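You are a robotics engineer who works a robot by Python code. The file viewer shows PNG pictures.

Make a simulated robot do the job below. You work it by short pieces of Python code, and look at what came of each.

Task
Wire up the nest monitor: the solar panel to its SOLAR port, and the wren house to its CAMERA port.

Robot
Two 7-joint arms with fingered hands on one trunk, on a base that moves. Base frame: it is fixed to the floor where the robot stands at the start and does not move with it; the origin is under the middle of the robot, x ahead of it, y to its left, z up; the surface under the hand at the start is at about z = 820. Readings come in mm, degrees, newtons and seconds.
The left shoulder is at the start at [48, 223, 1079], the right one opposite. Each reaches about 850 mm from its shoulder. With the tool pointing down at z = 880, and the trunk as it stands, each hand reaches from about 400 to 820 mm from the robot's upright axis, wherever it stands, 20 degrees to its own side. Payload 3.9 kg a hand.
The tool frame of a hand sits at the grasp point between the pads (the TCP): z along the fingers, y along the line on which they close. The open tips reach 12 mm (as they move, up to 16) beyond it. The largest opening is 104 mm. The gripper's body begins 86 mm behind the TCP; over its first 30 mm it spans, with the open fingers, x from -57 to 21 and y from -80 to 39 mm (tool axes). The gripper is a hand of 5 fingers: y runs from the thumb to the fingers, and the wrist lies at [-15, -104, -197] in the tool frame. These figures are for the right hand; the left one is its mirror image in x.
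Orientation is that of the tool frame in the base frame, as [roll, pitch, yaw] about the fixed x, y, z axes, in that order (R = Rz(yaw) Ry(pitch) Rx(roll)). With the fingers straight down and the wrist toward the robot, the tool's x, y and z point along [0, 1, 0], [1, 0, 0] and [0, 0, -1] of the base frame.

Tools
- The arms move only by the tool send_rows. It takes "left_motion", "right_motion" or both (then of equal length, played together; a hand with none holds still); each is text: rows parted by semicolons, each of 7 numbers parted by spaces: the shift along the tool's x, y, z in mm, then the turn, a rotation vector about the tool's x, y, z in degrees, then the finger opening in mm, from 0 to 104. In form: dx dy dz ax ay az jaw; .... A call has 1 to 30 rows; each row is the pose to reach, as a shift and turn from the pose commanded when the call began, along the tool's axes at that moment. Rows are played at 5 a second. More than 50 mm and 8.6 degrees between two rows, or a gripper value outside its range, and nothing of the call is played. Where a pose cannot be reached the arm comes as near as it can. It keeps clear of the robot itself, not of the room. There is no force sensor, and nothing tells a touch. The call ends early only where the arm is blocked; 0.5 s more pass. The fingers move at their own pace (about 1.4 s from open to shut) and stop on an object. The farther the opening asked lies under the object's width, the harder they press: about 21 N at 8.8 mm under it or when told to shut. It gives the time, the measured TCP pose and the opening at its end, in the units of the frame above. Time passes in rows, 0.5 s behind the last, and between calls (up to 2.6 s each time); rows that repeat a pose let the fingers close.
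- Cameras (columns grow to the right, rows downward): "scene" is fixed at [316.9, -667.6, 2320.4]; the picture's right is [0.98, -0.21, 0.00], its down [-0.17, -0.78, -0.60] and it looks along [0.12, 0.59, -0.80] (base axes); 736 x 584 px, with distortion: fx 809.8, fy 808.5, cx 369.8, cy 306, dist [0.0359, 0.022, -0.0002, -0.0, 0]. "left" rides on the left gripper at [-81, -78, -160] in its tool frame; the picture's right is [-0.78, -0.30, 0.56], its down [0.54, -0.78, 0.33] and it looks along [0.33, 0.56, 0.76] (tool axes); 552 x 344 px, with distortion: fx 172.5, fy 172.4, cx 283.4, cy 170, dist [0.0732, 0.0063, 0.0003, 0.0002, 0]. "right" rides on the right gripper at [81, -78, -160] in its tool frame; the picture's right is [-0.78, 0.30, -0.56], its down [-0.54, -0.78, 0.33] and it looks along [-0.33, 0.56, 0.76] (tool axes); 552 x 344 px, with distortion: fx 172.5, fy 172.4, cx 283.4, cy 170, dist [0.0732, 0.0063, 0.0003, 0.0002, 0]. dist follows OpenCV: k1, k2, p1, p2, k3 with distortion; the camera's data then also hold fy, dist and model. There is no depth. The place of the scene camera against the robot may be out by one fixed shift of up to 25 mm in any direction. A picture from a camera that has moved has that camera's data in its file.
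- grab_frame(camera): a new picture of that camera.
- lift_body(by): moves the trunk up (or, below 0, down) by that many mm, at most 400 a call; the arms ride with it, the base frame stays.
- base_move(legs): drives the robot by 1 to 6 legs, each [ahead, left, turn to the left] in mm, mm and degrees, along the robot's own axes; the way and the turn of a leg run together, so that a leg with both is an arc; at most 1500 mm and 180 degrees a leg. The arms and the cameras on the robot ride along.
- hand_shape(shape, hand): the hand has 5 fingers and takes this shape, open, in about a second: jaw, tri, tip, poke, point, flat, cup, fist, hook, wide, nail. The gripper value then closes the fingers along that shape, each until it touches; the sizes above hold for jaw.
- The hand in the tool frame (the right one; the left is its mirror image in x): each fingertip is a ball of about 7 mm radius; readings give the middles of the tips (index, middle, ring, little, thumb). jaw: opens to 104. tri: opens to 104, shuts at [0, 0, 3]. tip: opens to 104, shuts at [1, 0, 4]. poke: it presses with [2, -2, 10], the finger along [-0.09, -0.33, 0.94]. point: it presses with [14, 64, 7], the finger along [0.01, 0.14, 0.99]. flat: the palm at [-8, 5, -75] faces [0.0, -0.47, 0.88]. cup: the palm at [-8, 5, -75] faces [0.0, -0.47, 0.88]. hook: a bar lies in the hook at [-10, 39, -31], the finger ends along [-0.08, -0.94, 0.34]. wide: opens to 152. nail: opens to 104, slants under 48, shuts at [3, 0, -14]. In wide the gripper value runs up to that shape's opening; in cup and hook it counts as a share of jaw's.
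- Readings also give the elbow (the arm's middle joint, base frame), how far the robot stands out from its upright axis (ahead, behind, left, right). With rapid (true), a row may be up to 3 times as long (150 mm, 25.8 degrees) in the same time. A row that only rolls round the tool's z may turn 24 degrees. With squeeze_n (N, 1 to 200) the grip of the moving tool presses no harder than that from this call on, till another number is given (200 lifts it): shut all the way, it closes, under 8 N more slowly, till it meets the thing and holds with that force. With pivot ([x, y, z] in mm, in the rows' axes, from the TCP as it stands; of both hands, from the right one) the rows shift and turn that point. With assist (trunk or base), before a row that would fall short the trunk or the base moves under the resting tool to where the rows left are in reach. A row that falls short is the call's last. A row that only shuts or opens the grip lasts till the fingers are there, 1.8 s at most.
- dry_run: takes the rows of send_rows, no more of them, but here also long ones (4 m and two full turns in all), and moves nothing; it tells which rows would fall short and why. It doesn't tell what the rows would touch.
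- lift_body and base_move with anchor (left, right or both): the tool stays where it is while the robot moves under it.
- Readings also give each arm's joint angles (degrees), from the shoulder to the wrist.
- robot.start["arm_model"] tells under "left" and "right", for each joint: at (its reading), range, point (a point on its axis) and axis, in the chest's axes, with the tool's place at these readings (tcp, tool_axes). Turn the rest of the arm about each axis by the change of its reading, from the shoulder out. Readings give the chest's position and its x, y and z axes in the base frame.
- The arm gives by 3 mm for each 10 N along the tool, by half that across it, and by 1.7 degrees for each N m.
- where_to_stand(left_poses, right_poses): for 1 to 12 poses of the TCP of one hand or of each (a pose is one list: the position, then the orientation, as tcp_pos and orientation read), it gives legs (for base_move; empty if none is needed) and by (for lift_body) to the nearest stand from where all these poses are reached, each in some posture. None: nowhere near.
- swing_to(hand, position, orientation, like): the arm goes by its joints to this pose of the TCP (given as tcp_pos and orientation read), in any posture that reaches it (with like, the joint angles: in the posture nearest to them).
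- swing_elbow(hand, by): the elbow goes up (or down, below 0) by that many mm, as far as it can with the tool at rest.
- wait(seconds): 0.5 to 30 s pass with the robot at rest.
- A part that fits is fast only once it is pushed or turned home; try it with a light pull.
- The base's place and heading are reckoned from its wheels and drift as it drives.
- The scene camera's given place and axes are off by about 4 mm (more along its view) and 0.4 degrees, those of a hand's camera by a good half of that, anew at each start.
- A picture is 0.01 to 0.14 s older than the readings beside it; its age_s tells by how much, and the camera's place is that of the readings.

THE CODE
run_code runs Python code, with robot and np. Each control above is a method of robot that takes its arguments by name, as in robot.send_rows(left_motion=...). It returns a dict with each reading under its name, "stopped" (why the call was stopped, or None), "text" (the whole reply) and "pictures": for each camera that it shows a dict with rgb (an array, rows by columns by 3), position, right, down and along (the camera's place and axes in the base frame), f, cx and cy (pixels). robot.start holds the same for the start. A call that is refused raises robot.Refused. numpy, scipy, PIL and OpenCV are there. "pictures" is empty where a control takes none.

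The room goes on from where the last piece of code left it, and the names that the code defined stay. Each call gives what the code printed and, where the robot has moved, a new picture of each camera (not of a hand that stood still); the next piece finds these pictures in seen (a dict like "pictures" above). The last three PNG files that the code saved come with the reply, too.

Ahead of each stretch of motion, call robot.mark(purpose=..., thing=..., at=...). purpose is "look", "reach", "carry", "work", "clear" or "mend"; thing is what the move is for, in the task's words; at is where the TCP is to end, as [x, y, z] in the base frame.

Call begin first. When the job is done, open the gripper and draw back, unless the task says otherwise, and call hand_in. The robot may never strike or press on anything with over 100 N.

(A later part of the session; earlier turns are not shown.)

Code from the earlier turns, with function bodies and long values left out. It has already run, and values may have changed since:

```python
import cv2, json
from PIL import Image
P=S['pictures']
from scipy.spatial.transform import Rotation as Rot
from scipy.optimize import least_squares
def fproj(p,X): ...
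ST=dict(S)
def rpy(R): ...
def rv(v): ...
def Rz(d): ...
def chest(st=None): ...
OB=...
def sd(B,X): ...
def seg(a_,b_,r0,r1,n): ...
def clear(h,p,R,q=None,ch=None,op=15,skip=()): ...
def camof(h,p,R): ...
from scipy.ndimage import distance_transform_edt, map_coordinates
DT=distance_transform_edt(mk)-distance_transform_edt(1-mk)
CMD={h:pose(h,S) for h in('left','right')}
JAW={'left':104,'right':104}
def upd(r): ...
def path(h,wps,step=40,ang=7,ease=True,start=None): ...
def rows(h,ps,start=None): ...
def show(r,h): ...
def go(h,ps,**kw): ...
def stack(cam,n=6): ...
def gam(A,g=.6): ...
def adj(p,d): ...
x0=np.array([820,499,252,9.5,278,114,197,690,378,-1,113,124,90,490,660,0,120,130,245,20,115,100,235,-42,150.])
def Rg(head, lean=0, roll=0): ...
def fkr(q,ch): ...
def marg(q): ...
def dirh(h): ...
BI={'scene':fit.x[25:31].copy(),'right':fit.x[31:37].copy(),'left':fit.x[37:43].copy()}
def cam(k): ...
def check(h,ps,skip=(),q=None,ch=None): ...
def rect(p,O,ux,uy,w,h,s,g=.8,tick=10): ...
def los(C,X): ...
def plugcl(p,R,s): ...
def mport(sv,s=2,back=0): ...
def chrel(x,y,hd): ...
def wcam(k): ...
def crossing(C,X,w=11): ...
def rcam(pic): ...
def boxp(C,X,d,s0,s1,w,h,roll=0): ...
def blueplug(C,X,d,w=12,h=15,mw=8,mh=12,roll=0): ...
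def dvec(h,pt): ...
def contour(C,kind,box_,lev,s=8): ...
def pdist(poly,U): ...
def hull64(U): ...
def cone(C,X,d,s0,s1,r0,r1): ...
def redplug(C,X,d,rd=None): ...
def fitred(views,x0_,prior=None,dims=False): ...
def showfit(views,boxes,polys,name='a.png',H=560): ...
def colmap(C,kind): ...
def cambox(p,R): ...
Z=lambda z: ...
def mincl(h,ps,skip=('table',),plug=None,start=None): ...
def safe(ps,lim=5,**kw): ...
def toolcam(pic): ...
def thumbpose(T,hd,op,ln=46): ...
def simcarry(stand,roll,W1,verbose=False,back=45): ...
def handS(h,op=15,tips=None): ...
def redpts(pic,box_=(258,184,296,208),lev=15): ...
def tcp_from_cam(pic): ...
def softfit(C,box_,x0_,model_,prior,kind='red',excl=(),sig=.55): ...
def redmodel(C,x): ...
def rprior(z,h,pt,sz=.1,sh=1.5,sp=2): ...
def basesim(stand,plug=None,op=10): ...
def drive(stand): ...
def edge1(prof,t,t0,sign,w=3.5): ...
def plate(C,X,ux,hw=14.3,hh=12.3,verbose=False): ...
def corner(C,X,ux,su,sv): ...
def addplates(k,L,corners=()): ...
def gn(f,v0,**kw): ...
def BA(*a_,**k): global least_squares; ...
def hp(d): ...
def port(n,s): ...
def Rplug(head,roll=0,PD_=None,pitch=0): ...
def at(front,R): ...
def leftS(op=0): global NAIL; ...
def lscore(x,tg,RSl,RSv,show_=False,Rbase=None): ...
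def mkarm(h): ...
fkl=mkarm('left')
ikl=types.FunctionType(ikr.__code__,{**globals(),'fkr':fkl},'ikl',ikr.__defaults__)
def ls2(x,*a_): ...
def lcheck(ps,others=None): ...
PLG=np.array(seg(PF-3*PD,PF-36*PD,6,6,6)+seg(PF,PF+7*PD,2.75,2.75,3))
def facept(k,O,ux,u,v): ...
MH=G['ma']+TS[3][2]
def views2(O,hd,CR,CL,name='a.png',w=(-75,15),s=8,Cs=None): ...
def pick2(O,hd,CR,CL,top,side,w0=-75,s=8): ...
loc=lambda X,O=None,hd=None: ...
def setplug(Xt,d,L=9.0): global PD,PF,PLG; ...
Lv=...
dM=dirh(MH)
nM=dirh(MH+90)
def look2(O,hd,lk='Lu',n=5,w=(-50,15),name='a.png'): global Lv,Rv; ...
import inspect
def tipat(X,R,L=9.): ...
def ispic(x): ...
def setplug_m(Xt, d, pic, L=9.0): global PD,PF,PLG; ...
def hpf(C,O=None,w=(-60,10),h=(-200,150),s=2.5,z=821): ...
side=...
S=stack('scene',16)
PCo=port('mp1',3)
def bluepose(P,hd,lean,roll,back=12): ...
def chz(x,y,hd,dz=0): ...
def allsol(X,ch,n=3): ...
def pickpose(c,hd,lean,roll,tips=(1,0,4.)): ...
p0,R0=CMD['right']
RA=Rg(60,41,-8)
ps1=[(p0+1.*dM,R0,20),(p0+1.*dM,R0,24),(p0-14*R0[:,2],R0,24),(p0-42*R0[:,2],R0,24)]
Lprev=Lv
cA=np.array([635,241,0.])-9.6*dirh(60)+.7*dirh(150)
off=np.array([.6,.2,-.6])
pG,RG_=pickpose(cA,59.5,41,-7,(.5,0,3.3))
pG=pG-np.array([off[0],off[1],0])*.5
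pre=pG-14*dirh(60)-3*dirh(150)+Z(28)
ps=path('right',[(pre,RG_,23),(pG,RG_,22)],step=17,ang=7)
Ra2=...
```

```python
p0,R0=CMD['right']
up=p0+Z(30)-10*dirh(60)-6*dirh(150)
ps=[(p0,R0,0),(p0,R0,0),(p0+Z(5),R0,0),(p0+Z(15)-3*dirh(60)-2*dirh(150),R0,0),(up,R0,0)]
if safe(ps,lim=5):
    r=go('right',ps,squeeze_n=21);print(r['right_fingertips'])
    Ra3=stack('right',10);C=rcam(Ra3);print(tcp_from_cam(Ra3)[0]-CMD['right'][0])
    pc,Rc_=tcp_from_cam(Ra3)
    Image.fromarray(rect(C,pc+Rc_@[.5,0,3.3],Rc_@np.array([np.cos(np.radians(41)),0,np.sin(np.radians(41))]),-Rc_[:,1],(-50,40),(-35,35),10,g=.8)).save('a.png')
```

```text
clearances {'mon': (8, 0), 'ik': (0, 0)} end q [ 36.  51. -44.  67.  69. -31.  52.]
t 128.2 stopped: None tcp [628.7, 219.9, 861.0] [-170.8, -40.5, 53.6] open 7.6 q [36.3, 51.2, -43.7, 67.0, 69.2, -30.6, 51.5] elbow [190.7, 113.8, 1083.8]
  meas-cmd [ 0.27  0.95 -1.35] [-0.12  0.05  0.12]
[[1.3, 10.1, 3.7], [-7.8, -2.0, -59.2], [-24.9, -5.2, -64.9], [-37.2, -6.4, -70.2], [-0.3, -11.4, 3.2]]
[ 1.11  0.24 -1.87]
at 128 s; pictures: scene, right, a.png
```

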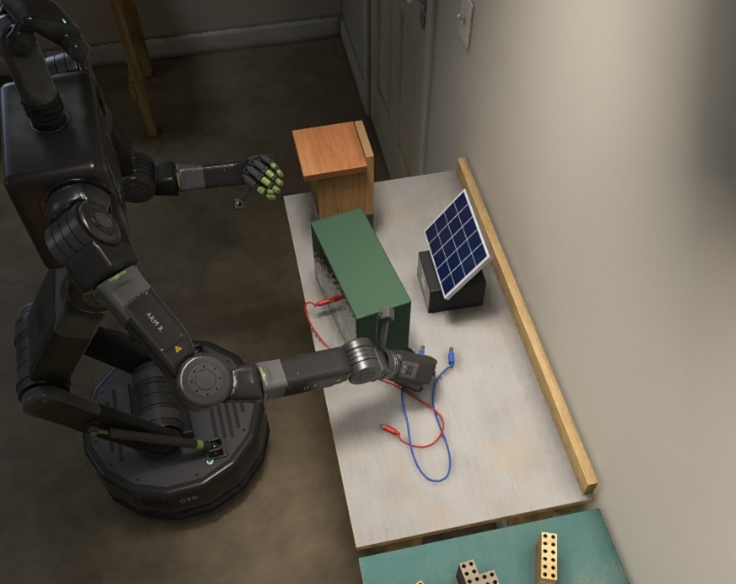

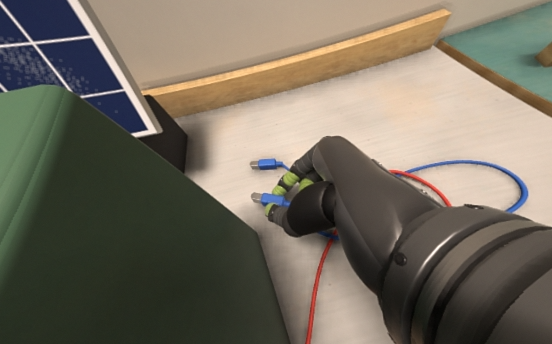

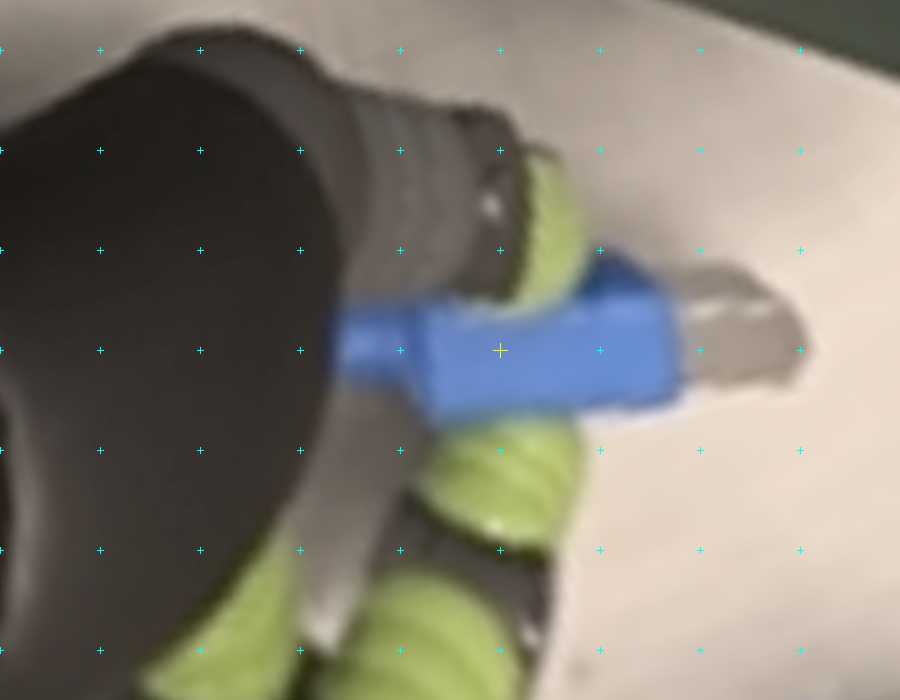

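```python
BD=np.array([24.6,10.8,14.6])   # body length, thin, wide
def bbox(X,M,s0,s1,a,b): return np.array([X+M@[s,i*a/2,j*b/2] for s in(s0,s1) for i in(-1,1) for j in(-1,1)])
EDG=[(0,1),(1,3),(3,2),(2,0),(4,5),(5,7),(7,6),(6,4),(0,4),(1,5),(2,6),(3,7)]
def bsil(C,X,M,D):
    return [hull64(fproj(C,bbox(X,M,-D[0],0,D[1],D[2]))),cone(C,X,M[:,0],-D[0]-10,-D[0],3.1,4.)]
def prep(C,X,M,kind='blue',masks=(),pad=6,greenmask=True):
    uv=fproj(C,bbox(X,M,-30,2,14,17));x0,y0=np.maximum(np.floor(uv.min(0)-pad),0).astype(int);x1,y1=np.minimum(np.ceil(uv.max(0)+pad),[C['rgb'].shape[1],C['rgb'].shape[0]]).astype(int)
    A=C['rgb'][y0:y1,x0:x1].astype(float);yy,xx=np.mgrid[y0:y1,x0:x1];U=np.c_[xx.ravel(),yy.ravel()].astype(float)
    m=colmap(C,kind)[y0:y1,x0:x1].ravel();w=np.ones(len(U))
    for poly in masks: w*=np.array([cv2.pointPolygonTest(np.float32(poly),(float(u),float(v)),True)<-.6 for u,v in U])
    if greenmask:
        g=((A[...,1]-A[...,0]>4)&(A[...,1]-A[...,2]>12)).astype(np.uint8);w*=1-cv2.dilate(g,np.ones((2,2),np.uint8)).ravel()
    lo,hi=np.percentile(m,30),np.percentile(m[m>np.percentile(m,30)+8],55)
    return dict(C=C,U=U,w=w,D=np.clip((m-lo)/(hi-lo),0,1),box=(x0,y0,x1,y1))
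def silres(V,polys,sig=.55):
    cov=1/(1+np.exp(np.clip(np.min([pdist(p_,V['U']) for p_ in polys],0)/sig*1.7,-30,30)));return (cov-V['D'])*V['w']/.25
def bdraw(C,X,M,D,box,s=14,metal=(12,8,12),g=.75,extra=()):
    x0,y0,x1,y1=box;A=np.ascontiguousarray(cv2.resize(gam(C['rgb'][y0:y1,x0:x1],g),None,fx=s,fy=s,interpolation=cv2.INTER_CUBIC))
    T=lambda P_:((fproj(C,P_)-[x0,y0]+.5)*s).round().astype(int)
    for P_,col in((bbox(X,M,-D[0],0,D[1],D[2]),(255,255,0)),(bbox(X,M,0,*metal),(255,0,0))):
        u=T(P_)
        for i,j in EDG: cv2.line(A,tuple(map(int,u[i])),tuple(map(int,u[j])),col,1,cv2.LINE_AA)
    for P_ in extra: cv2.polylines(A,[T(np.array(P_)).astype(np.int32)],True,(0,255,255),1,cv2.LINE_AA)
    return A
def unrect(C,O,ux,uy,px,org=(500,350),s=10): return fproj(C,np.array([O+ux*(a-org[0])/s+uy*(org[1]-b)/s for a,b in px]))
C2=rcam(Ra2);O2=np.array([cA[0],cA[1],830.])
thumb2=unrect(C2,O2,dirh(60),dirh(150),[(0,0),(560,0),(595,170),(540,245),(345,245),(335,400),(200,700),(0,700)])
X0=O2+15*dirh(60)-Z(2);V2=prep(C2,X0,Rz(60),masks=[thumb2])
f=lambda x:np.r_[silres(V2,bsil(C2,np.array([x[0],x[1],820.9+x[5]/2-.3]),Rz(x[2]),x[3:6])),(x[3:6]-BD)/1.]
ft=least_squares(f,np.r_[X0[:2],60,BD],loss='soft_l1',jac='3-point');x=ft.x;print(x)
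BDf=x[3:6].copy();X2=np.array([x[0],x[1],820.9+x[5]/2-.3]);M2=Rz(x[2])
Image.fromarray(bdraw(C2,X2,M2,BDf,(240,180,300,220))).save('a.png')
p_,R_=tcp_from_cam(Ra2);print('in tool before closing',R_.T@(X2-p_),R_.T@M2)
```

```text
[637.88 246.71  59.33  24.61  10.14  13.86]
in tool before closing [11.53  0.24 15.72] [[ 0.76 -0.07  0.65]
 [ 0.   -0.99 -0.12]
 [ 0.66  0.09 -0.75]]
at 128 s; pictures: a.png
```

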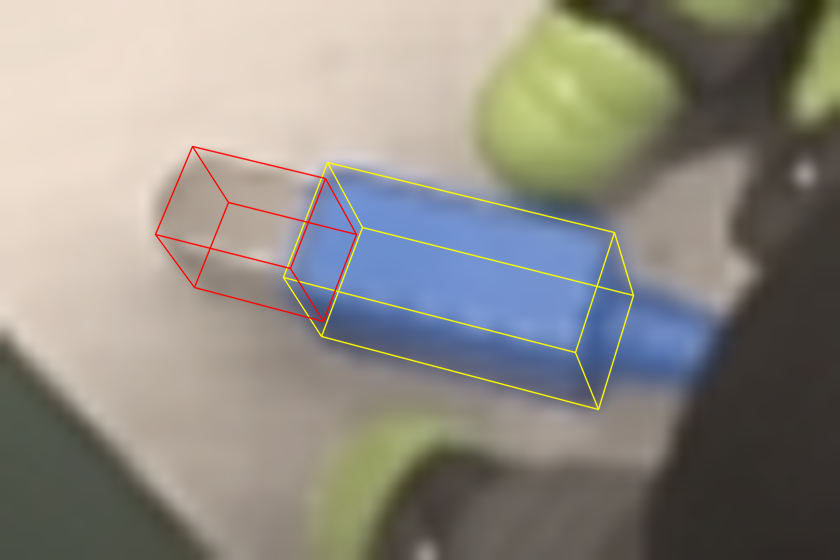

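```python
BDf=np.array([24.6,10.3,14.0])
C3=rcam(Ra3);p3,R3_=tcp_from_cam(Ra3)
d3=R3_@np.array([np.cos(np.radians(41)),0,np.sin(np.radians(41))]);O3=p3+R3_@[.5,0,3.3]
THUMB=unrect(C3,O3,d3,-R3_[:,1],[(0,0),(560,0),(600,200),(585,285),(530,322),(450,315),(345,300),(335,400),(200,700),(0,700)])
Mt0=rv([0,-41,0])@np.diag([1,-1,-1.]);Mt0=np.c_[R3_.T@d3,[0,-1,0],np.cross(R3_.T@d3,[0,-1,0])]
Xt0=np.array([.5,0,3.3])+Mt0@[15,1,-2]
def inhand(pic,Xt0,Mt0,ymid=-.3,masks=None,name='a.png',sp=(3,3,3),sr=(4,6,5)):
    C=rcam(pic);p,R=tcp_from_cam(pic);V=prep(C,p+R@Xt0,R@Mt0,masks=masks or [THUMB])
    def un(x): return Xt0+Mt0@x[:3],Mt0@rv(x[3:])
    def f(x):
        Xt,Mt=un(x);pc=np.array([.5,ymid,3.4]);return np.r_[silres(V,bsil(C,p+R@Xt,R@Mt,BDf)),x[:3]/sp,x[3:]/sr,(Mt[:,1]@(pc-Xt))/.25]
    ft=least_squares(f,np.zeros(6),loss='soft_l1',jac='3-point');Xt,Mt=un(ft.x)
    sg=np.sqrt(np.diag(np.linalg.inv(ft.jac.T@ft.jac)));print('x',ft.x,'sig',sg,'pinch in plug frame',Mt.T@(np.array([.5,ymid,3.4])-Xt))
    Image.fromarray(bdraw(C,p+R@Xt,R@Mt,BDf,(240,180,300,220))).save(name);return Xt,Mt
BX,BM=inhand(Ra3,Xt0,Mt0);print(BX,BM)
def Rblue(hd,roll=-90,pitch=0,yaw=0): return Rz(hd+yaw)@rv([0,-pitch,0])@rv([-roll,0,0])@BM.T
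def blueat(tip,R): return np.array(tip)-R@(BX+12.2*BM[:,0])
Rin=Rblue(MH);pin=blueat(PCo+12.2*dM,Rin);s=handS('right',9);X=pin+s[:,:3]@Rin.T;h_=X[:,2]-s[:,3]-820.9;o=np.argsort(h_)[:6]
print(pin,rpy(Rin),[(int(i),round(h_[i],1),X[i,0].round()) for i in o],clear('right',pin,Rin,op=9,skip=('table',)),cambox(pin,Rin),allsol((pin,Rin),chest()))
```

```text
x [ 1.03  0.17 -0.44 -7.06  0.16  3.7 ] sig [0.29 0.4  0.94 1.46 2.35 0.94] pinch in plug frame [-16.    -0.12   2.26]
[11.   -1.17 15.66] [[ 0.75 -0.13  0.65]
 [-0.06 -0.99 -0.12]
 [ 0.66  0.05 -0.75]]
[461.67 333.24 862.97] [-87.09   7.42 -31.6 ] [(3, np.float64(1.8), np.float64(447.0)), (4, np.float64(1.8), np.float64(447.0)), (5, np.float64(3.1), np.float64(441.0)), (6, np.float64(4.4), np.float64(435.0)), (34, np.float64(5.3), np.float64(420.0)), (7, np.float64(5.7), np.float64(430.0))] {'mon': (10, 8)} {} [(53, [-3, 39, -1, 91, 91, -61, 115])]
at 128 s; pictures: a.png
```

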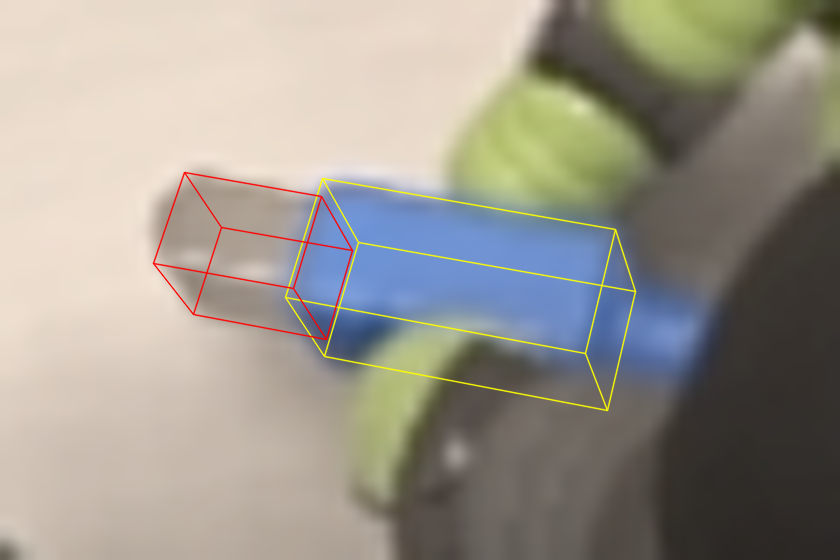

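```python
ims=[]
for pic in (Ra2,Ra3):
    A=pic['rgb'][184:216,244:296];ims.append(cv2.resize(gam(A,.8),None,fx=18,fy=18,interpolation=cv2.INTER_LANCZOS4))
Image.fromarray(np.vstack(ims)).save('a.png')
```

```text
at 128 s; pictures: a.png
```

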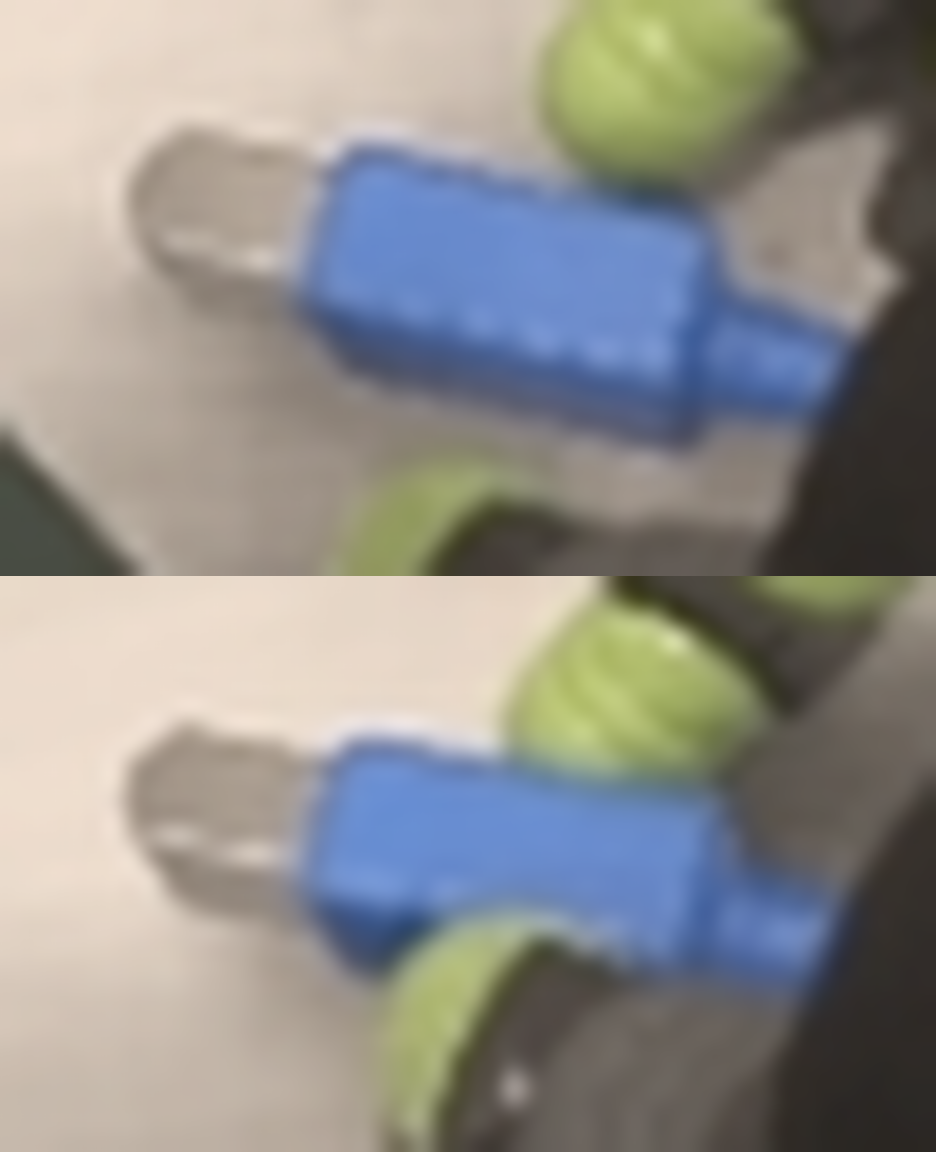

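```python
BX,BM=inhand(Ra3,Xt0,Mt0@rv([-2.5,0,0]),sr=(.8,6,5))
Rin=Rblue(MH,-88);pin=blueat(PCo+12.2*dM,Rin)
def rsph(p,R,op=9,q=None,ch=None):
    s=handS('right',op);X=np.c_[p+s[:,:3]@R.T,s[:,3]];X=np.vstack([X,np.r_[p+R@[-15,-104,-197],55]])
    if q is not None:
        J=fkr(q,ch)[2];X=np.vstack([X,seg(J[5],J[3],48,58,6)])
    return X
LS=leftS(0)
def oscore(x,Rbase,tg,e_dir,RSl,RSv,hd,p00,qseed,ch,show_=False,elr=(30,55),grmin=14,wmove=.004):
    p=x[:3]*10;R=rv(x[3:]*5)@Rbase;cm=camof('left',p,R)
    uv=fproj(cm,tg);uc=np.clip(uv,[0,0],[551,343]);d=map_coordinates(DT,[uc[:,1],uc[:,0]],order=1)-np.linalg.norm(uv-uc,axis=1)
    u=fproj(cm,np.array([tg[0],tg[0]+e_dir,tg[0]+dirh(hd)]));a_,b_=u[1]-u[0],u[2]-u[0];res=abs(a_[0]*b_[1]-a_[1]*b_[0])/np.linalg.norm(b_)
    q,e=ikl(p,R,qseed,ch,8);J=fkl(q,ch)[2]
    X=np.vstack([np.c_[p+LS[:,:3]@R.T,LS[:,3]],seg(J[5],J[3],48,58,5)]);cl=min((sd(Bx,X[:,:3])-X[:,3]).min() for Bx in OB.values())
    cr=(np.linalg.norm(X[:,None,:3]-RSl[None,:,:3],axis=2)-X[:,3,None]-RSl[None,:,3]).min()
    cb=(sd((ch[0]+ch[1]@[10,0,-250],ch[1],np.array([110,150,400.])),X[:,:3])-X[:,3]).min()
    oc=99
    for t in tg[:2]:
        v=cm['position']-t;L=np.linalg.norm(v);v/=L;w=RSv[:,:3]-t;s_=np.clip(w@v,0,L);oc=min(oc,(np.linalg.norm(w-s_[:,None]*v,axis=1)-RSv[:,3]).min())
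    v=cm['position']-tg[0];ray=tg[0]+v*np.linspace(.12,1,14)[:,None];ob=min(sd(Bx,ray).min() for Bx in OB.values())
    el=np.degrees(np.arcsin(v[2]/np.linalg.norm(v)));gr=np.degrees(np.arcsin(-(v@dirh(hd))/np.linalg.norm(v)))
    mv=np.linalg.norm(p-p00)+np.linalg.norm(x[3:]*5)*4
    if show_: print(p.round(),rpy(R).round(),'cam',cm['position'].round(),'res',round(res,2),'vis',round(d.min()),'cl',round(cl),round(cr),round(cb),'occ',round(oc),round(ob),'el',round(el),'graze',round(gr),'move',round(np.linalg.norm(p-p00)),round(np.linalg.norm(x[3:]*5)),q.round(),round(e,1))
    return -10*res+np.sum(np.maximum(0,14-d))*.05+max(0,40-cl)*.3+max(0,70-cr)*.3+max(0,50-cb)*.3+max(0,3-oc)+max(0,3-ob)+max(0,elr[0]-el,el-elr[1])*.2+max(0,grmin-gr)*.5+e*.1+max(0,12-marg(q))*.3+wmove*mv
from scipy.optimize import minimize
ch=chest();pL,RL=CMD['left'];qL=np.array(ST['left_joint angles'])
pst=blueat(PCo-3*dM,Rin);qin=np.array([-3,39,-1,91,91,-61,115.])
RS=rsph(pst,Rin,q=qin,ch=ch);RSl=np.vstack([RS,rsph(pin,Rin)])
tg=np.array([PCo,PCo-14*dM,PCo-45*dM,PCo+Z(13),PCo-Z(13),PCo+15*nM,PCo-15*nM])
args=(RL,tg,nM,RSl,RS,MH,pL,qL,ch)
rng=np.random.default_rng(0);sol=[]
for k in range(5):
    x0_=np.r_[(pL+[30,-100,90]+rng.normal(0,40,3))/10,rng.normal(0,3,3)]
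    o=minimize(oscore,x0_,args=args,method='Nelder-Mead',options=dict(maxfev=700,initial_simplex=x0_+np.vstack([np.zeros(6),np.eye(6)*3])));sol.append((o.fun,o.x));print(round(o.fun,2),end=' ');oscore(o.x,*args,show_=True)
```

```text
x [ 0.98  0.03 -1.63 -0.5   4.23  2.74] sig [0.25 0.32 0.8  0.92 2.29 0.95] pinch in plug frame [-16.15  -0.07   2.33]
Traceback (most recent call last):
  File "code127", line 34, in <module>
    o=minimize(oscore,x0_,args=args,method='Nelder-Mead',options=dict(maxfev=700,initial_simplex=x0_+np.vstack([np.zeros(6),np.eye(6)*3])));sol.append((o.fun,o.x));print(round(o.fun,2),end=' ');oscore(o.x,*args,show_=True)
  File "code127", line 10, in oscore
    p=x[:3]*10;R=rv(x[3:]*5)@Rbase;cm=camof('left',p,R)
                                      ~~~~~^^^^^^^^^^^^
  File "code7", line 58, in camof
    p0,R0=pose(h,S);c0=P[h];q=dict(c0);M=R@R0.T
          ~~~~^^^^^
  File "code7", line 8, in pose
    st=st or ST; return np.array(st[h+'_tcp_pos'],float),Rm(st[h+'_orientation'])
                                 ~~^^^^^^^^^^^^^^
KeyError: 'left_tcp_pos'
at 128 s; pictures: a.png
```

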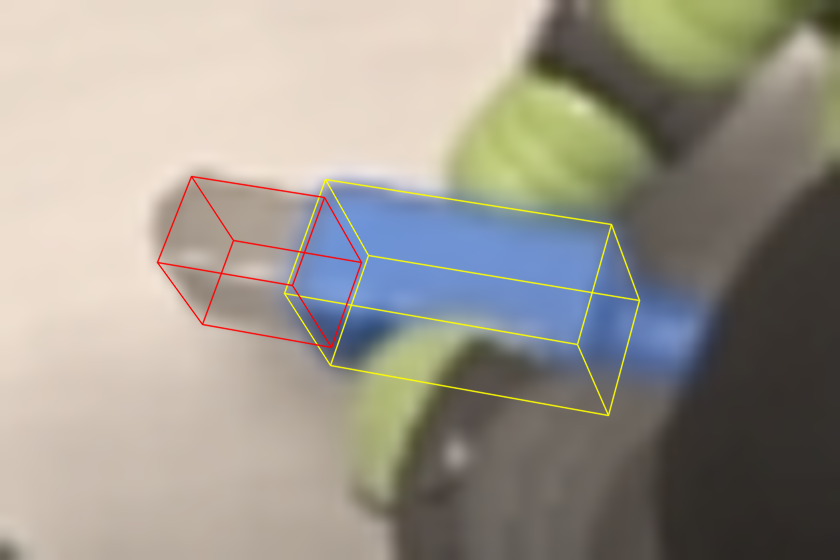

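```python
Ssc=S;S=robot.start
print(type(P),P.keys())
sol=[]
for k in range(5):
    x0_=np.r_[(pL+[30,-100,90]+rng.normal(0,40,3))/10,rng.normal(0,3,3)]
    o=minimize(oscore,x0_,args=args,method='Nelder-Mead',options=dict(maxfev=700,initial_simplex=x0_+np.vstack([np.zeros(6),np.eye(6)*3])));sol.append((o.fun,o.x));print(round(o.fun,2),end=' ');oscore(o.x,*args,show_=True)
print(type(x0),np.shape(x0))
```

```text
<class 'dict'> dict_keys(['scene', 'right', 'left'])
code127:12: RuntimeWarning: invalid value encountered in scalar divide
  u=fproj(cm,np.array([tg[0],tg[0]+e_dir,tg[0]+dirh(hd)]));a_,b_=u[1]-u[0],u[2]-u[0];res=abs(a_[0]*b_[1]-a_[1]*b_[0])/np.linalg.norm(b_)
-9.92 [ 387.  434. 1109.] [116. -45.  12.] cam [ 296.  596. 1051.] res 1.18 vis 5 cl 40 226 50 occ 11 18 el 31 graze 22 move 199 30 [ 24.   4. -35. 108.  90. -51. -98.] 0.0
-14.65 [ 429.  350. 1131.] [139. -37.   2.] cam [ 316.  508. 1137.] res 1.76 vis 1 cl 84 183 98 occ 9 17 el 49 graze 22 move 289 49 [ 44.  -6. -45.  97.  63. -53. -61.] 0.7
-12.03 [ 434.  384. 1201.] [139. -31.  -3.] cam [ 335.  551. 1220.] res 1.54 vis 1 cl 88 255 154 occ 10 14 el 54 graze 14 move 295 50 [ 58.  -1. -44.  95.  79. -56. -53.] 2.8
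-12.52 [ 494.  359. 1115.] [-178.  -69.  -31.] cam [ 376.  513. 1097.] res 1.5 vis 14 cl 82 189 89 occ 11 10 el 49 graze 14 move 292 69 [ 43. -11. -43.  93.  43. -57. -90.] 1.4
-19.71 [ 456.  284. 1058.] [146. -38.  -7.] cam [ 357.  450. 1079.] res 2.62 vis -18 cl 40 111 96 occ 8 14 el 53 graze 22 move 338 54 [ 46. -16. -47.  73.  69. -50. -80.] 0.0
<class 'numpy.ndarray'> (25,)
at 128 s; pictures: none, as the robot has not moved
```

```python
src=inspect.getsource(oscore).replace('return -10*res+np.sum(np.maximum(0,14-d))*.05','return -10*min(res,1.15)+np.sum(np.maximum(0,16-d))*.15').replace('np.linalg.norm(b_)\n','(np.linalg.norm(b_)+1e-9)\n')
exec(src)
args=(RL,tg,nM,RSl,RS,MH,pL,qL,ch,False,(30,55),16,.01)
sol2=[]
for f_,x_ in sol[:4]:
    x0_=x_
    for it in range(2):
        o=minimize(oscore,x0_,args=args,method='Nelder-Mead',options=dict(maxfev=700,initial_simplex=x0_+np.vstack([np.zeros(6),np.eye(6)*2])));x0_=o.x
    sol2.append((o.fun,o.x));print(round(o.fun,2),end=' ');oscore(o.x,*args[:9],True)
```

```text
-8.31 [ 398.  439. 1112.] [116. -40.  14.] cam [ 295.  595. 1060.] res 1.15 vis 16 cl 40 233 57 occ 11 18 el 32 graze 22 move 197 30 [ 25.   5. -35. 108.  89. -47. -91.] 0.0
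-8.29 [ 392.  437. 1111.] [116. -41.  16.] cam [ 284.  590. 1057.] res 1.15 vis 16 cl 52 230 51 occ 11 20 el 32 graze 24 move 198 31 [ 23.   5. -36. 111.  85. -45. -90.] 0.0
-8.25 [ 401.  452. 1133.] [119. -40.   9.] cam [ 307.  617. 1088.] res 1.15 vis 16 cl 42 255 86 occ 11 16 el 35 graze 18 move 197 32 [ 31.   8. -35. 108.  93. -51. -87.] 0.0
-7.56 [ 421.  403. 1114.] [128. -32.   6.] cam [ 316.  567. 1102.] res 1.15 vis 16 cl 40 210 91 occ 10 16 el 40 graze 20 move 232 40 [ 37.   3. -41. 101.  82. -48. -72.] 0.0
at 128 s; pictures: none, as the robot has not moved
```

```python
xl=sol2[2][1];pL2=xl[:3]*10;RL2=rv(xl[3:]*5)@RL
def setblue():
    global PLG
    PLG=np.array(seg(BX-4*BM[:,0],BX-33*BM[:,0],7.5,6,6)+seg(BX,BX+8*BM[:,0],5,5,3))
setblue()
Rst=Rblue(MH,-87);pst=blueat(PCo-20*dM+Z(6),Rst)
psR=path('right',[([590,180,915],Rg(52,41,-18),0),([500,165,940],Rg(38,41,-42),0),([425,230,925],Rg(20,41,-70),0),(pst+[-8,-8,12],Rst,0),(pst,Rst,0)],step=36,ang=7.5)
print(len(psR),pst);ok=safe(psR,lim=8,plug=PLG)
check('right',psR[1::3],skip=('table',))
def resample(h,wps,n):
    ps=path(h,wps,step=2,ang=.5,ease=False);u=np.linspace(0,1,n+1)[1:];u=u*u*(3-2*u)*.6+u*.4
    return [ps[min(len(ps)-1,max(0,int(round(t*len(ps)))-1))] for t in u]
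psL=resample('left',[(pL2,RL2,0)],10);psL=psL+[psL[-1]]*(len(psR)-10)
okL=lcheck(psL,others=np.vstack([rsph(p,R) for p,R,j in psR]))
def go2(psR,psL,**kw):
    r=upd(robot.send_rows(right_motion=rows('right',psR),left_motion=rows('left',psL),**kw))
    for h,ps in(('right',psR),('left',psL)): CMD[h]=(ps[-1][0].copy(),ps[-1][1].copy());JAW[h]=ps[-1][2];show(r,h)
    if r['stopped']: print(r['text'])
    return r
print(ok,okL)
```

```text
16 [429.6  328.03 869.37]
clearances {'mon': (27, 0), 'ik': (0, 0), 'plug-mon': (20.5, 15)} end q [  9.  72. -48. 104. 116. -19. 115.]
[605.54 190.11 900.73] 0 [ 36.  59. -41.  74.  72. -39.  60.] 0.0 296 {}
[536.27 167.94 934.9 ] 0 [ 29.  71. -37.  85.  85. -49.  76.] 0.0 326 {}
[471.01 173.81 938.27] 0 [ 16.  83. -35.  93. 104. -45.  85.] 0.0 338 {}
[425.71 225.64 926.23] 0 [  7.  88. -38. 102. 121. -33.  93.] 0.0 325 {}
[421.78 302.61 894.41] 0 [  5.  79. -42. 107. 119. -22. 111.] 0.0 277 {}
{'table': (54, 0), 'mon': (73, 4), 'wren': (47, 6), 'roof': (15, 5), 'ik': (0, 0)} [ 30.   6. -33. 108.  92. -52. -87.]
every row is in reach
left fingertips at the last pose, as now bent (base frame): [[398.0, 448.0, 1127.0], [413.0, 450.0, 1139.0], [423.0, 453.0, 1151.0], [428.0, 463.0, 1168.0], [397.0, 448.0, 1140.0
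True False
at 128 s; pictures: scene
```

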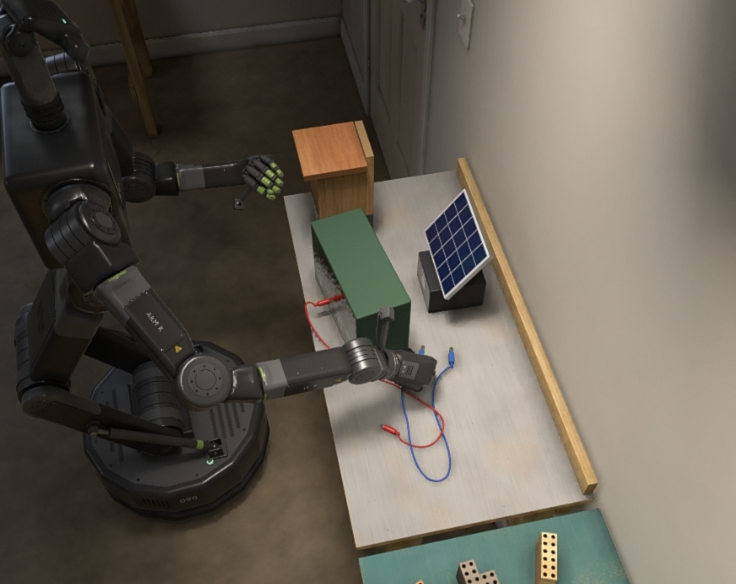

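```python
Rm_=Rot.from_rotvec(Rot.from_matrix(RL2@RL.T).as_rotvec()*.5).as_matrix()@RL
psL=resample('left',[((pL+pL2)/2+[-22,0,8],Rm_,0),(pL2,RL2,0)],12);psL=psL+[psL[-1]]*(len(psR)-12)
if lcheck(psL):
    robot.mark(purpose='carry',thing='blue plug to the CAMERA port of the monitor',at=[float(v) for v in pst])
    r=go2(psR,psL)
    Rb1=stack('right',10);Lb1=stack('left',12)
    Image.fromarray(np.vstack([cv2.resize(gam(p['rgb'],.75),None,fx=2,fy=2,interpolation=cv2.INTER_CUBIC) for p in (Rb1,Lb1)])).save('a.png')
```

```text
{'table': (54, 0), 'mon': (92, 4), 'wren': (59, 10), 'roof': (34, 7), 'ik': (0, 0)} [ 30.   6. -33. 108.  92. -53. -86.]
every row is in reach
left fingertips at the last pose, as now bent (base frame): [[398.0, 448.0, 1127.0], [413.0, 450.0, 1139.0], [423.0, 453.0, 1151.0], [428.0, 463.0, 1168.0], [397.0, 448.0, 1140.0
t 132.3 stopped: None tcp [429.7, 329.7, 867.6] [-91.7, 2.0, -36.0] open 10.5 q [11.1, 72.4, -50.1, 104.0, 117.6, -18.3, 113.3] elbow [90.4, 46.0, 1142.9]
  meas-cmd [ 0.1   1.67 -1.77] [0.12 0.1  0.01]
t 132.3 stopped: None tcp [405.1, 451.2, 1132.4] [118.8, -39.5, 8.5] open 0.0 q [34.9, 12.4, -40.6, 106.9, 98.5, -43.7, -88.3] elbow [196.6, 866.1, 993.6]
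  meas-cmd [ 4.06 -0.63 -0.46] [ 0.06  0.01 -0.01]
at 132 s; pictures: scene, right, left, a.png
```

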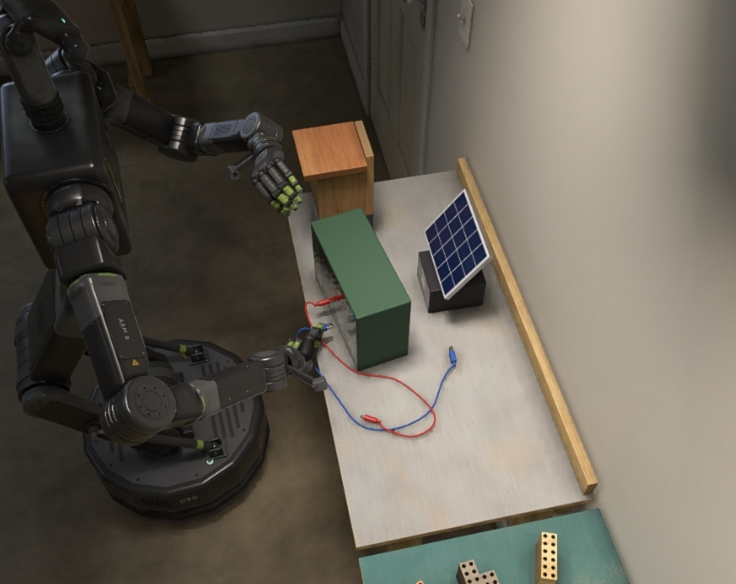

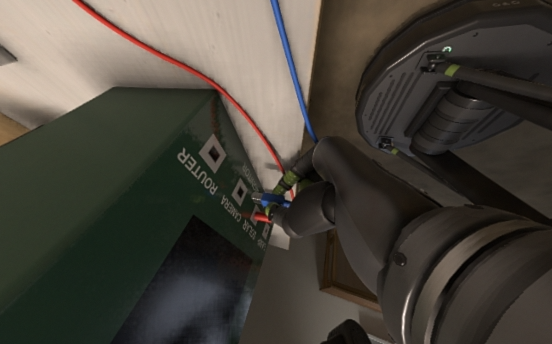

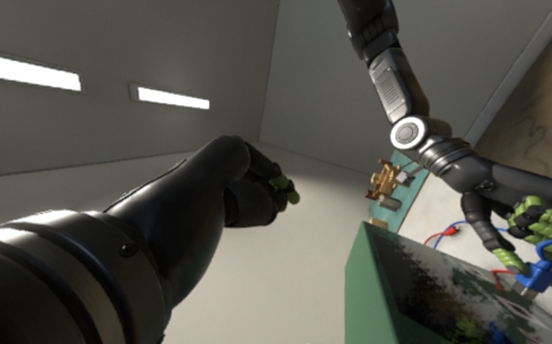

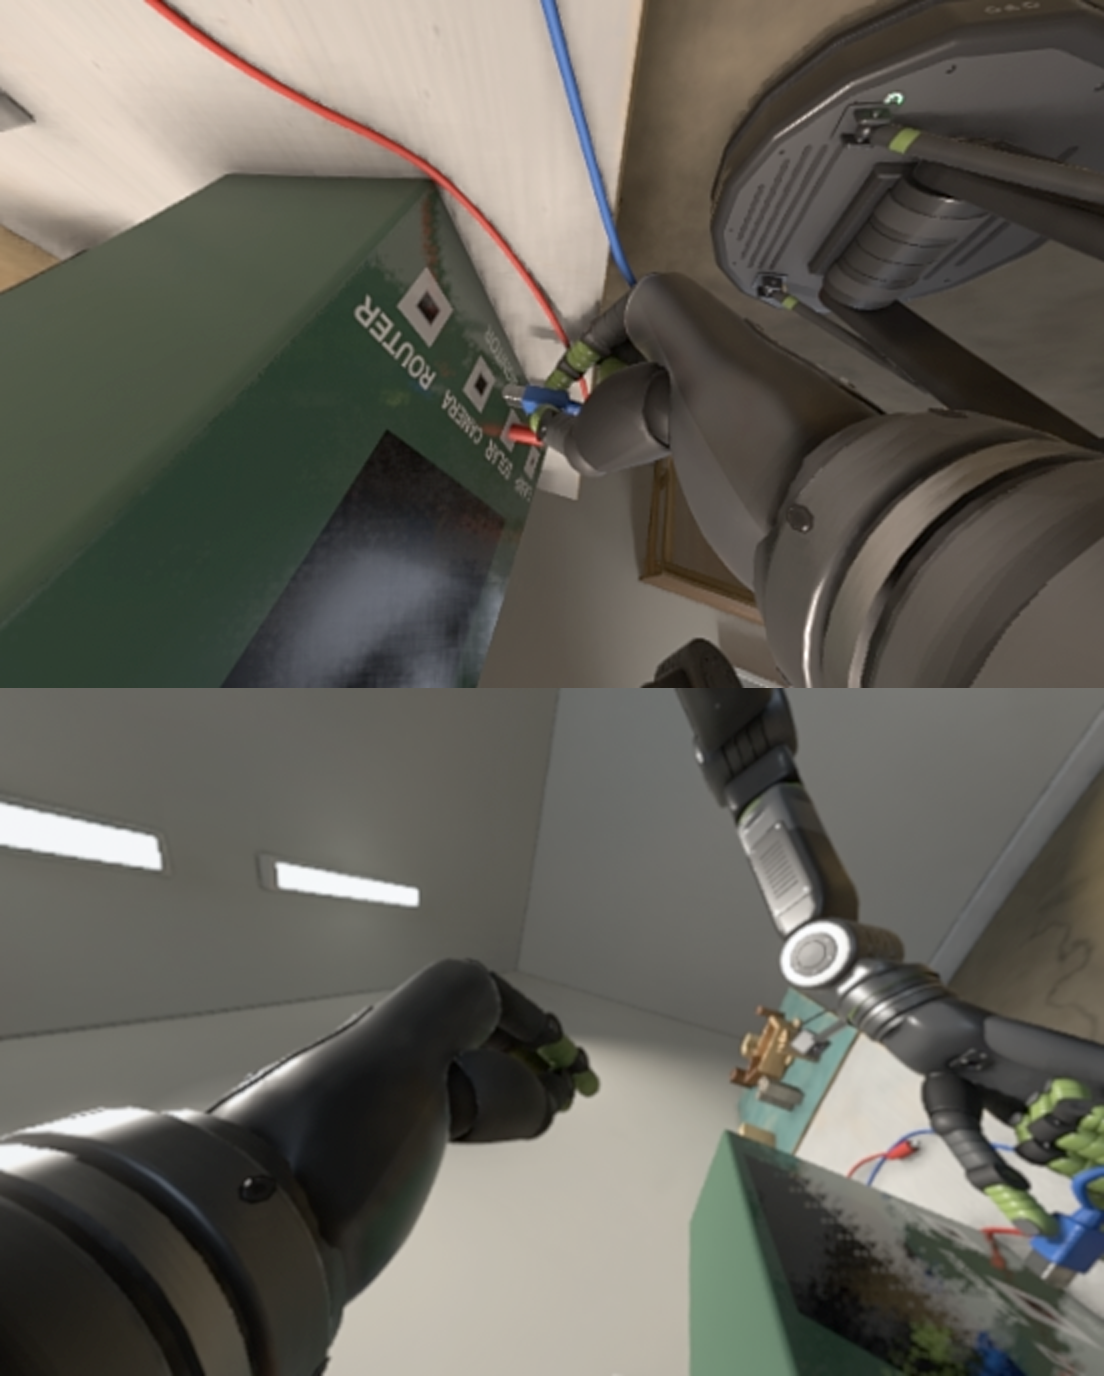

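```python
a=cv2.resize(gam(Rb1['rgb'][176:222,228:298],.65),None,fx=14,fy=14,interpolation=cv2.INTER_LANCZOS4)
b=cv2.resize(gam(Lb1['rgb'][225:330,470:552],.75),None,fx=9,fy=9,interpolation=cv2.INTER_LANCZOS4)
Image.fromarray(a).save('a.png');Image.fromarray(b).save('b.png');print(ST['right_fingertips'],ST['right_opening'])
```

```text
[[0.9, 10.5, 4.3], [-7.8, -2.0, -59.2], [-25.1, -3.6, -66.4], [-36.9, -5.0, -70.0], [0.6, -10.5, 2.3]] 10.5
at 132 s; pictures: a.png, b.png
```

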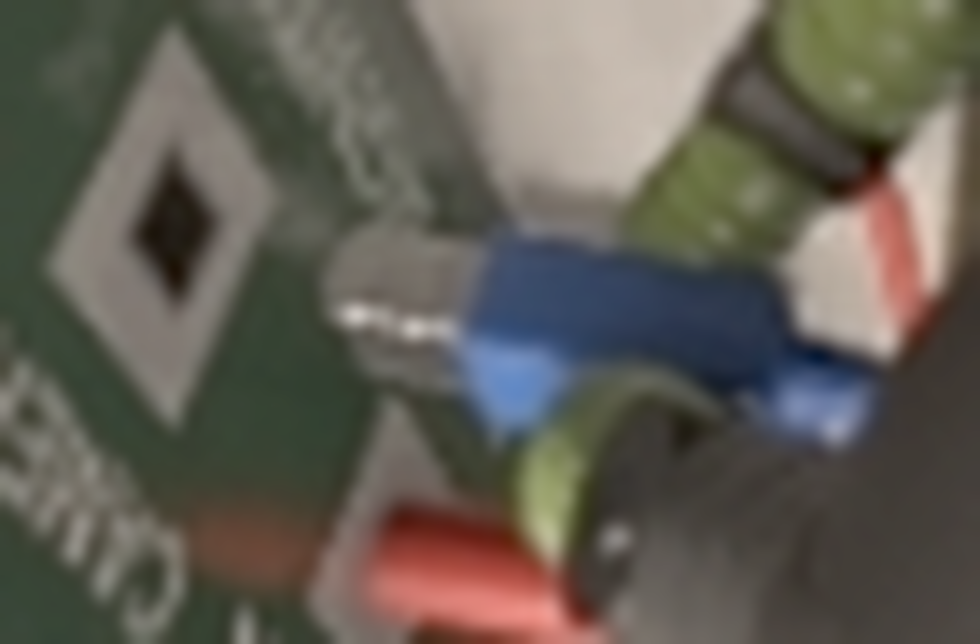

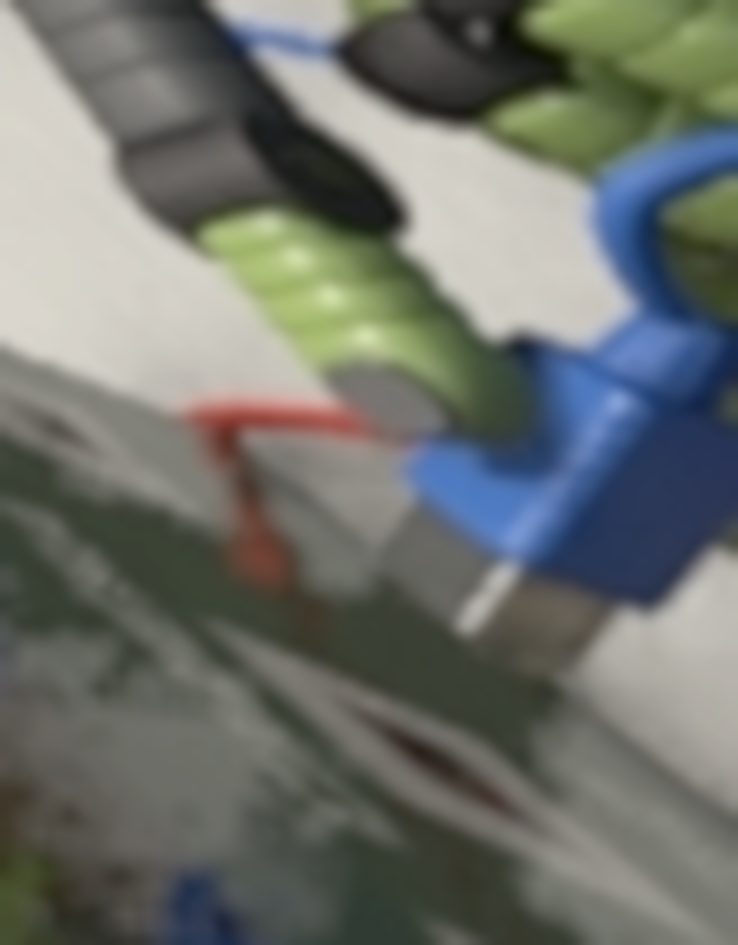

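```python
def reg(C,X,ux,verbose=True):
    Xa=plate(C,X,ux);v=X-C['position'];v/=np.linalg.norm(v);e=X-Xa;e=e-v*(e@v)
    if verbose: print('plate off',((Xa-X)@ux).round(2),(Xa-X)[2].round(2),'shift',e)
    q=dict(C);q['position']=C['position']+e;return q
def px(l,org,s): return np.array(l,float)/s+np.array(org)-.5
def platepoly(X,hd,w,h): n=dirh(hd+90);return [X+n*a*w/2+Z(b*h/2) for a,b in((-1,-1),(-1,1),(1,1),(1,-1))]
def bfit(Vs,X0,M0,sp=(3,3,3),sr=(6,6,6),pts=()):
    def un(x): return X0+x[:3],M0@rv(x[3:])
    def f(x):
        X,M=un(x);r=[silres(V,bsil(V['C'],X,M,BDf)) for V in Vs]+[x[:3]/sp,x[3:]/sr]
        for C,a,b,uv,sg in pts:   # image points on the model line a-b
            u=fproj(C,np.array([X+M@a,X+M@b]));n=np.array([u[1,1]-u[0,1],u[0,0]-u[1,0]]);n/=np.linalg.norm(n);r.append((uv-u[0])@n/sg)
        return np.concatenate(r)
    ft=least_squares(f,np.zeros(6),loss='soft_l1',jac='3-point');print('x',ft.x,'sig',np.sqrt(np.diag(np.linalg.inv(ft.jac.T@ft.jac))));return un(ft.x)
def brep(X,M,P_,hd):
    t=Rz(-hd)@(X+12.2*M[:,0]-P_);h_,pt=hp(M[:,0]);w=M[:,2]*np.sign(M[:,2]@dirh(hd+90))
    print('tip in port frame',t,'yaw',round(h_-hd,1),'pitch',round(pt,1),'left side up by',round(np.degrees(np.arcsin(w[2])),1))
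CR=reg(rcam(Rb1),PCo,nM);CLb=reg(adj(Lb1,BI['left']),PCo,nM)
p_,R_=tcp_from_cam(Rb1);X0=p_+R_@BX;M0=R_@BM;brep(X0,M0,PCo,MH);print(M0)
TL=px([(0,0),(240,0),(410,215),(545,385),(535,440),(480,462),(400,440),(0,300)],(470,225),9)
LEAD=px([(570,100),(740,100),(740,420),(660,385),(590,350)],(470,225),9)
VR=prep(CR,X0,M0,masks=[THUMB]);VL=prep(CLb,X0,M0,masks=[TL,LEAD])
Xf,Mf=bfit([VR,VL],X0,M0);brep(Xf,Mf,PCo,MH)
def bshow(Xf,Mf,CR,CL,P_,hd,boxL=(470,235,552,330),sL=9):
    ex=[platepoly(P_,hd,28.4,24.4),platepoly(P_,hd,13.6,9.6)]
    Image.fromarray(bdraw(CR,Xf,Mf,BDf,(228,176,298,222),g=.65,extra=ex)).save('a.png');Image.fromarray(bdraw(CL,Xf,Mf,BDf,boxL,s=sL,extra=ex)).save('b.png')
bshow(Xf,Mf,CR,CLb,PCo,MH)
```

```text
plate off 1.27 0.17 shift [ 0.54 -0.47 -0.53]
plate off -2.83 -1.98 shift [0.94 0.49 0.1 ]
tip in port frame [-20.34   0.89   4.82] yaw 0.1 pitch -0.0 left side up by -2.9
[[ 0.99 -0.01  0.16]
 [ 0.16  0.05 -0.99]
 [-0.    1.    0.05]]
x [ 1.22  0.12 -0.48  6.8  -4.28  1.06] sig [0.08 0.16 0.1  0.98 0.53 0.38]
tip in port frame [-19.15  -0.1    4.56] yaw -4.2 pitch 1.0 left side up by 4.0
at 132 s; pictures: a.png, b.png
```

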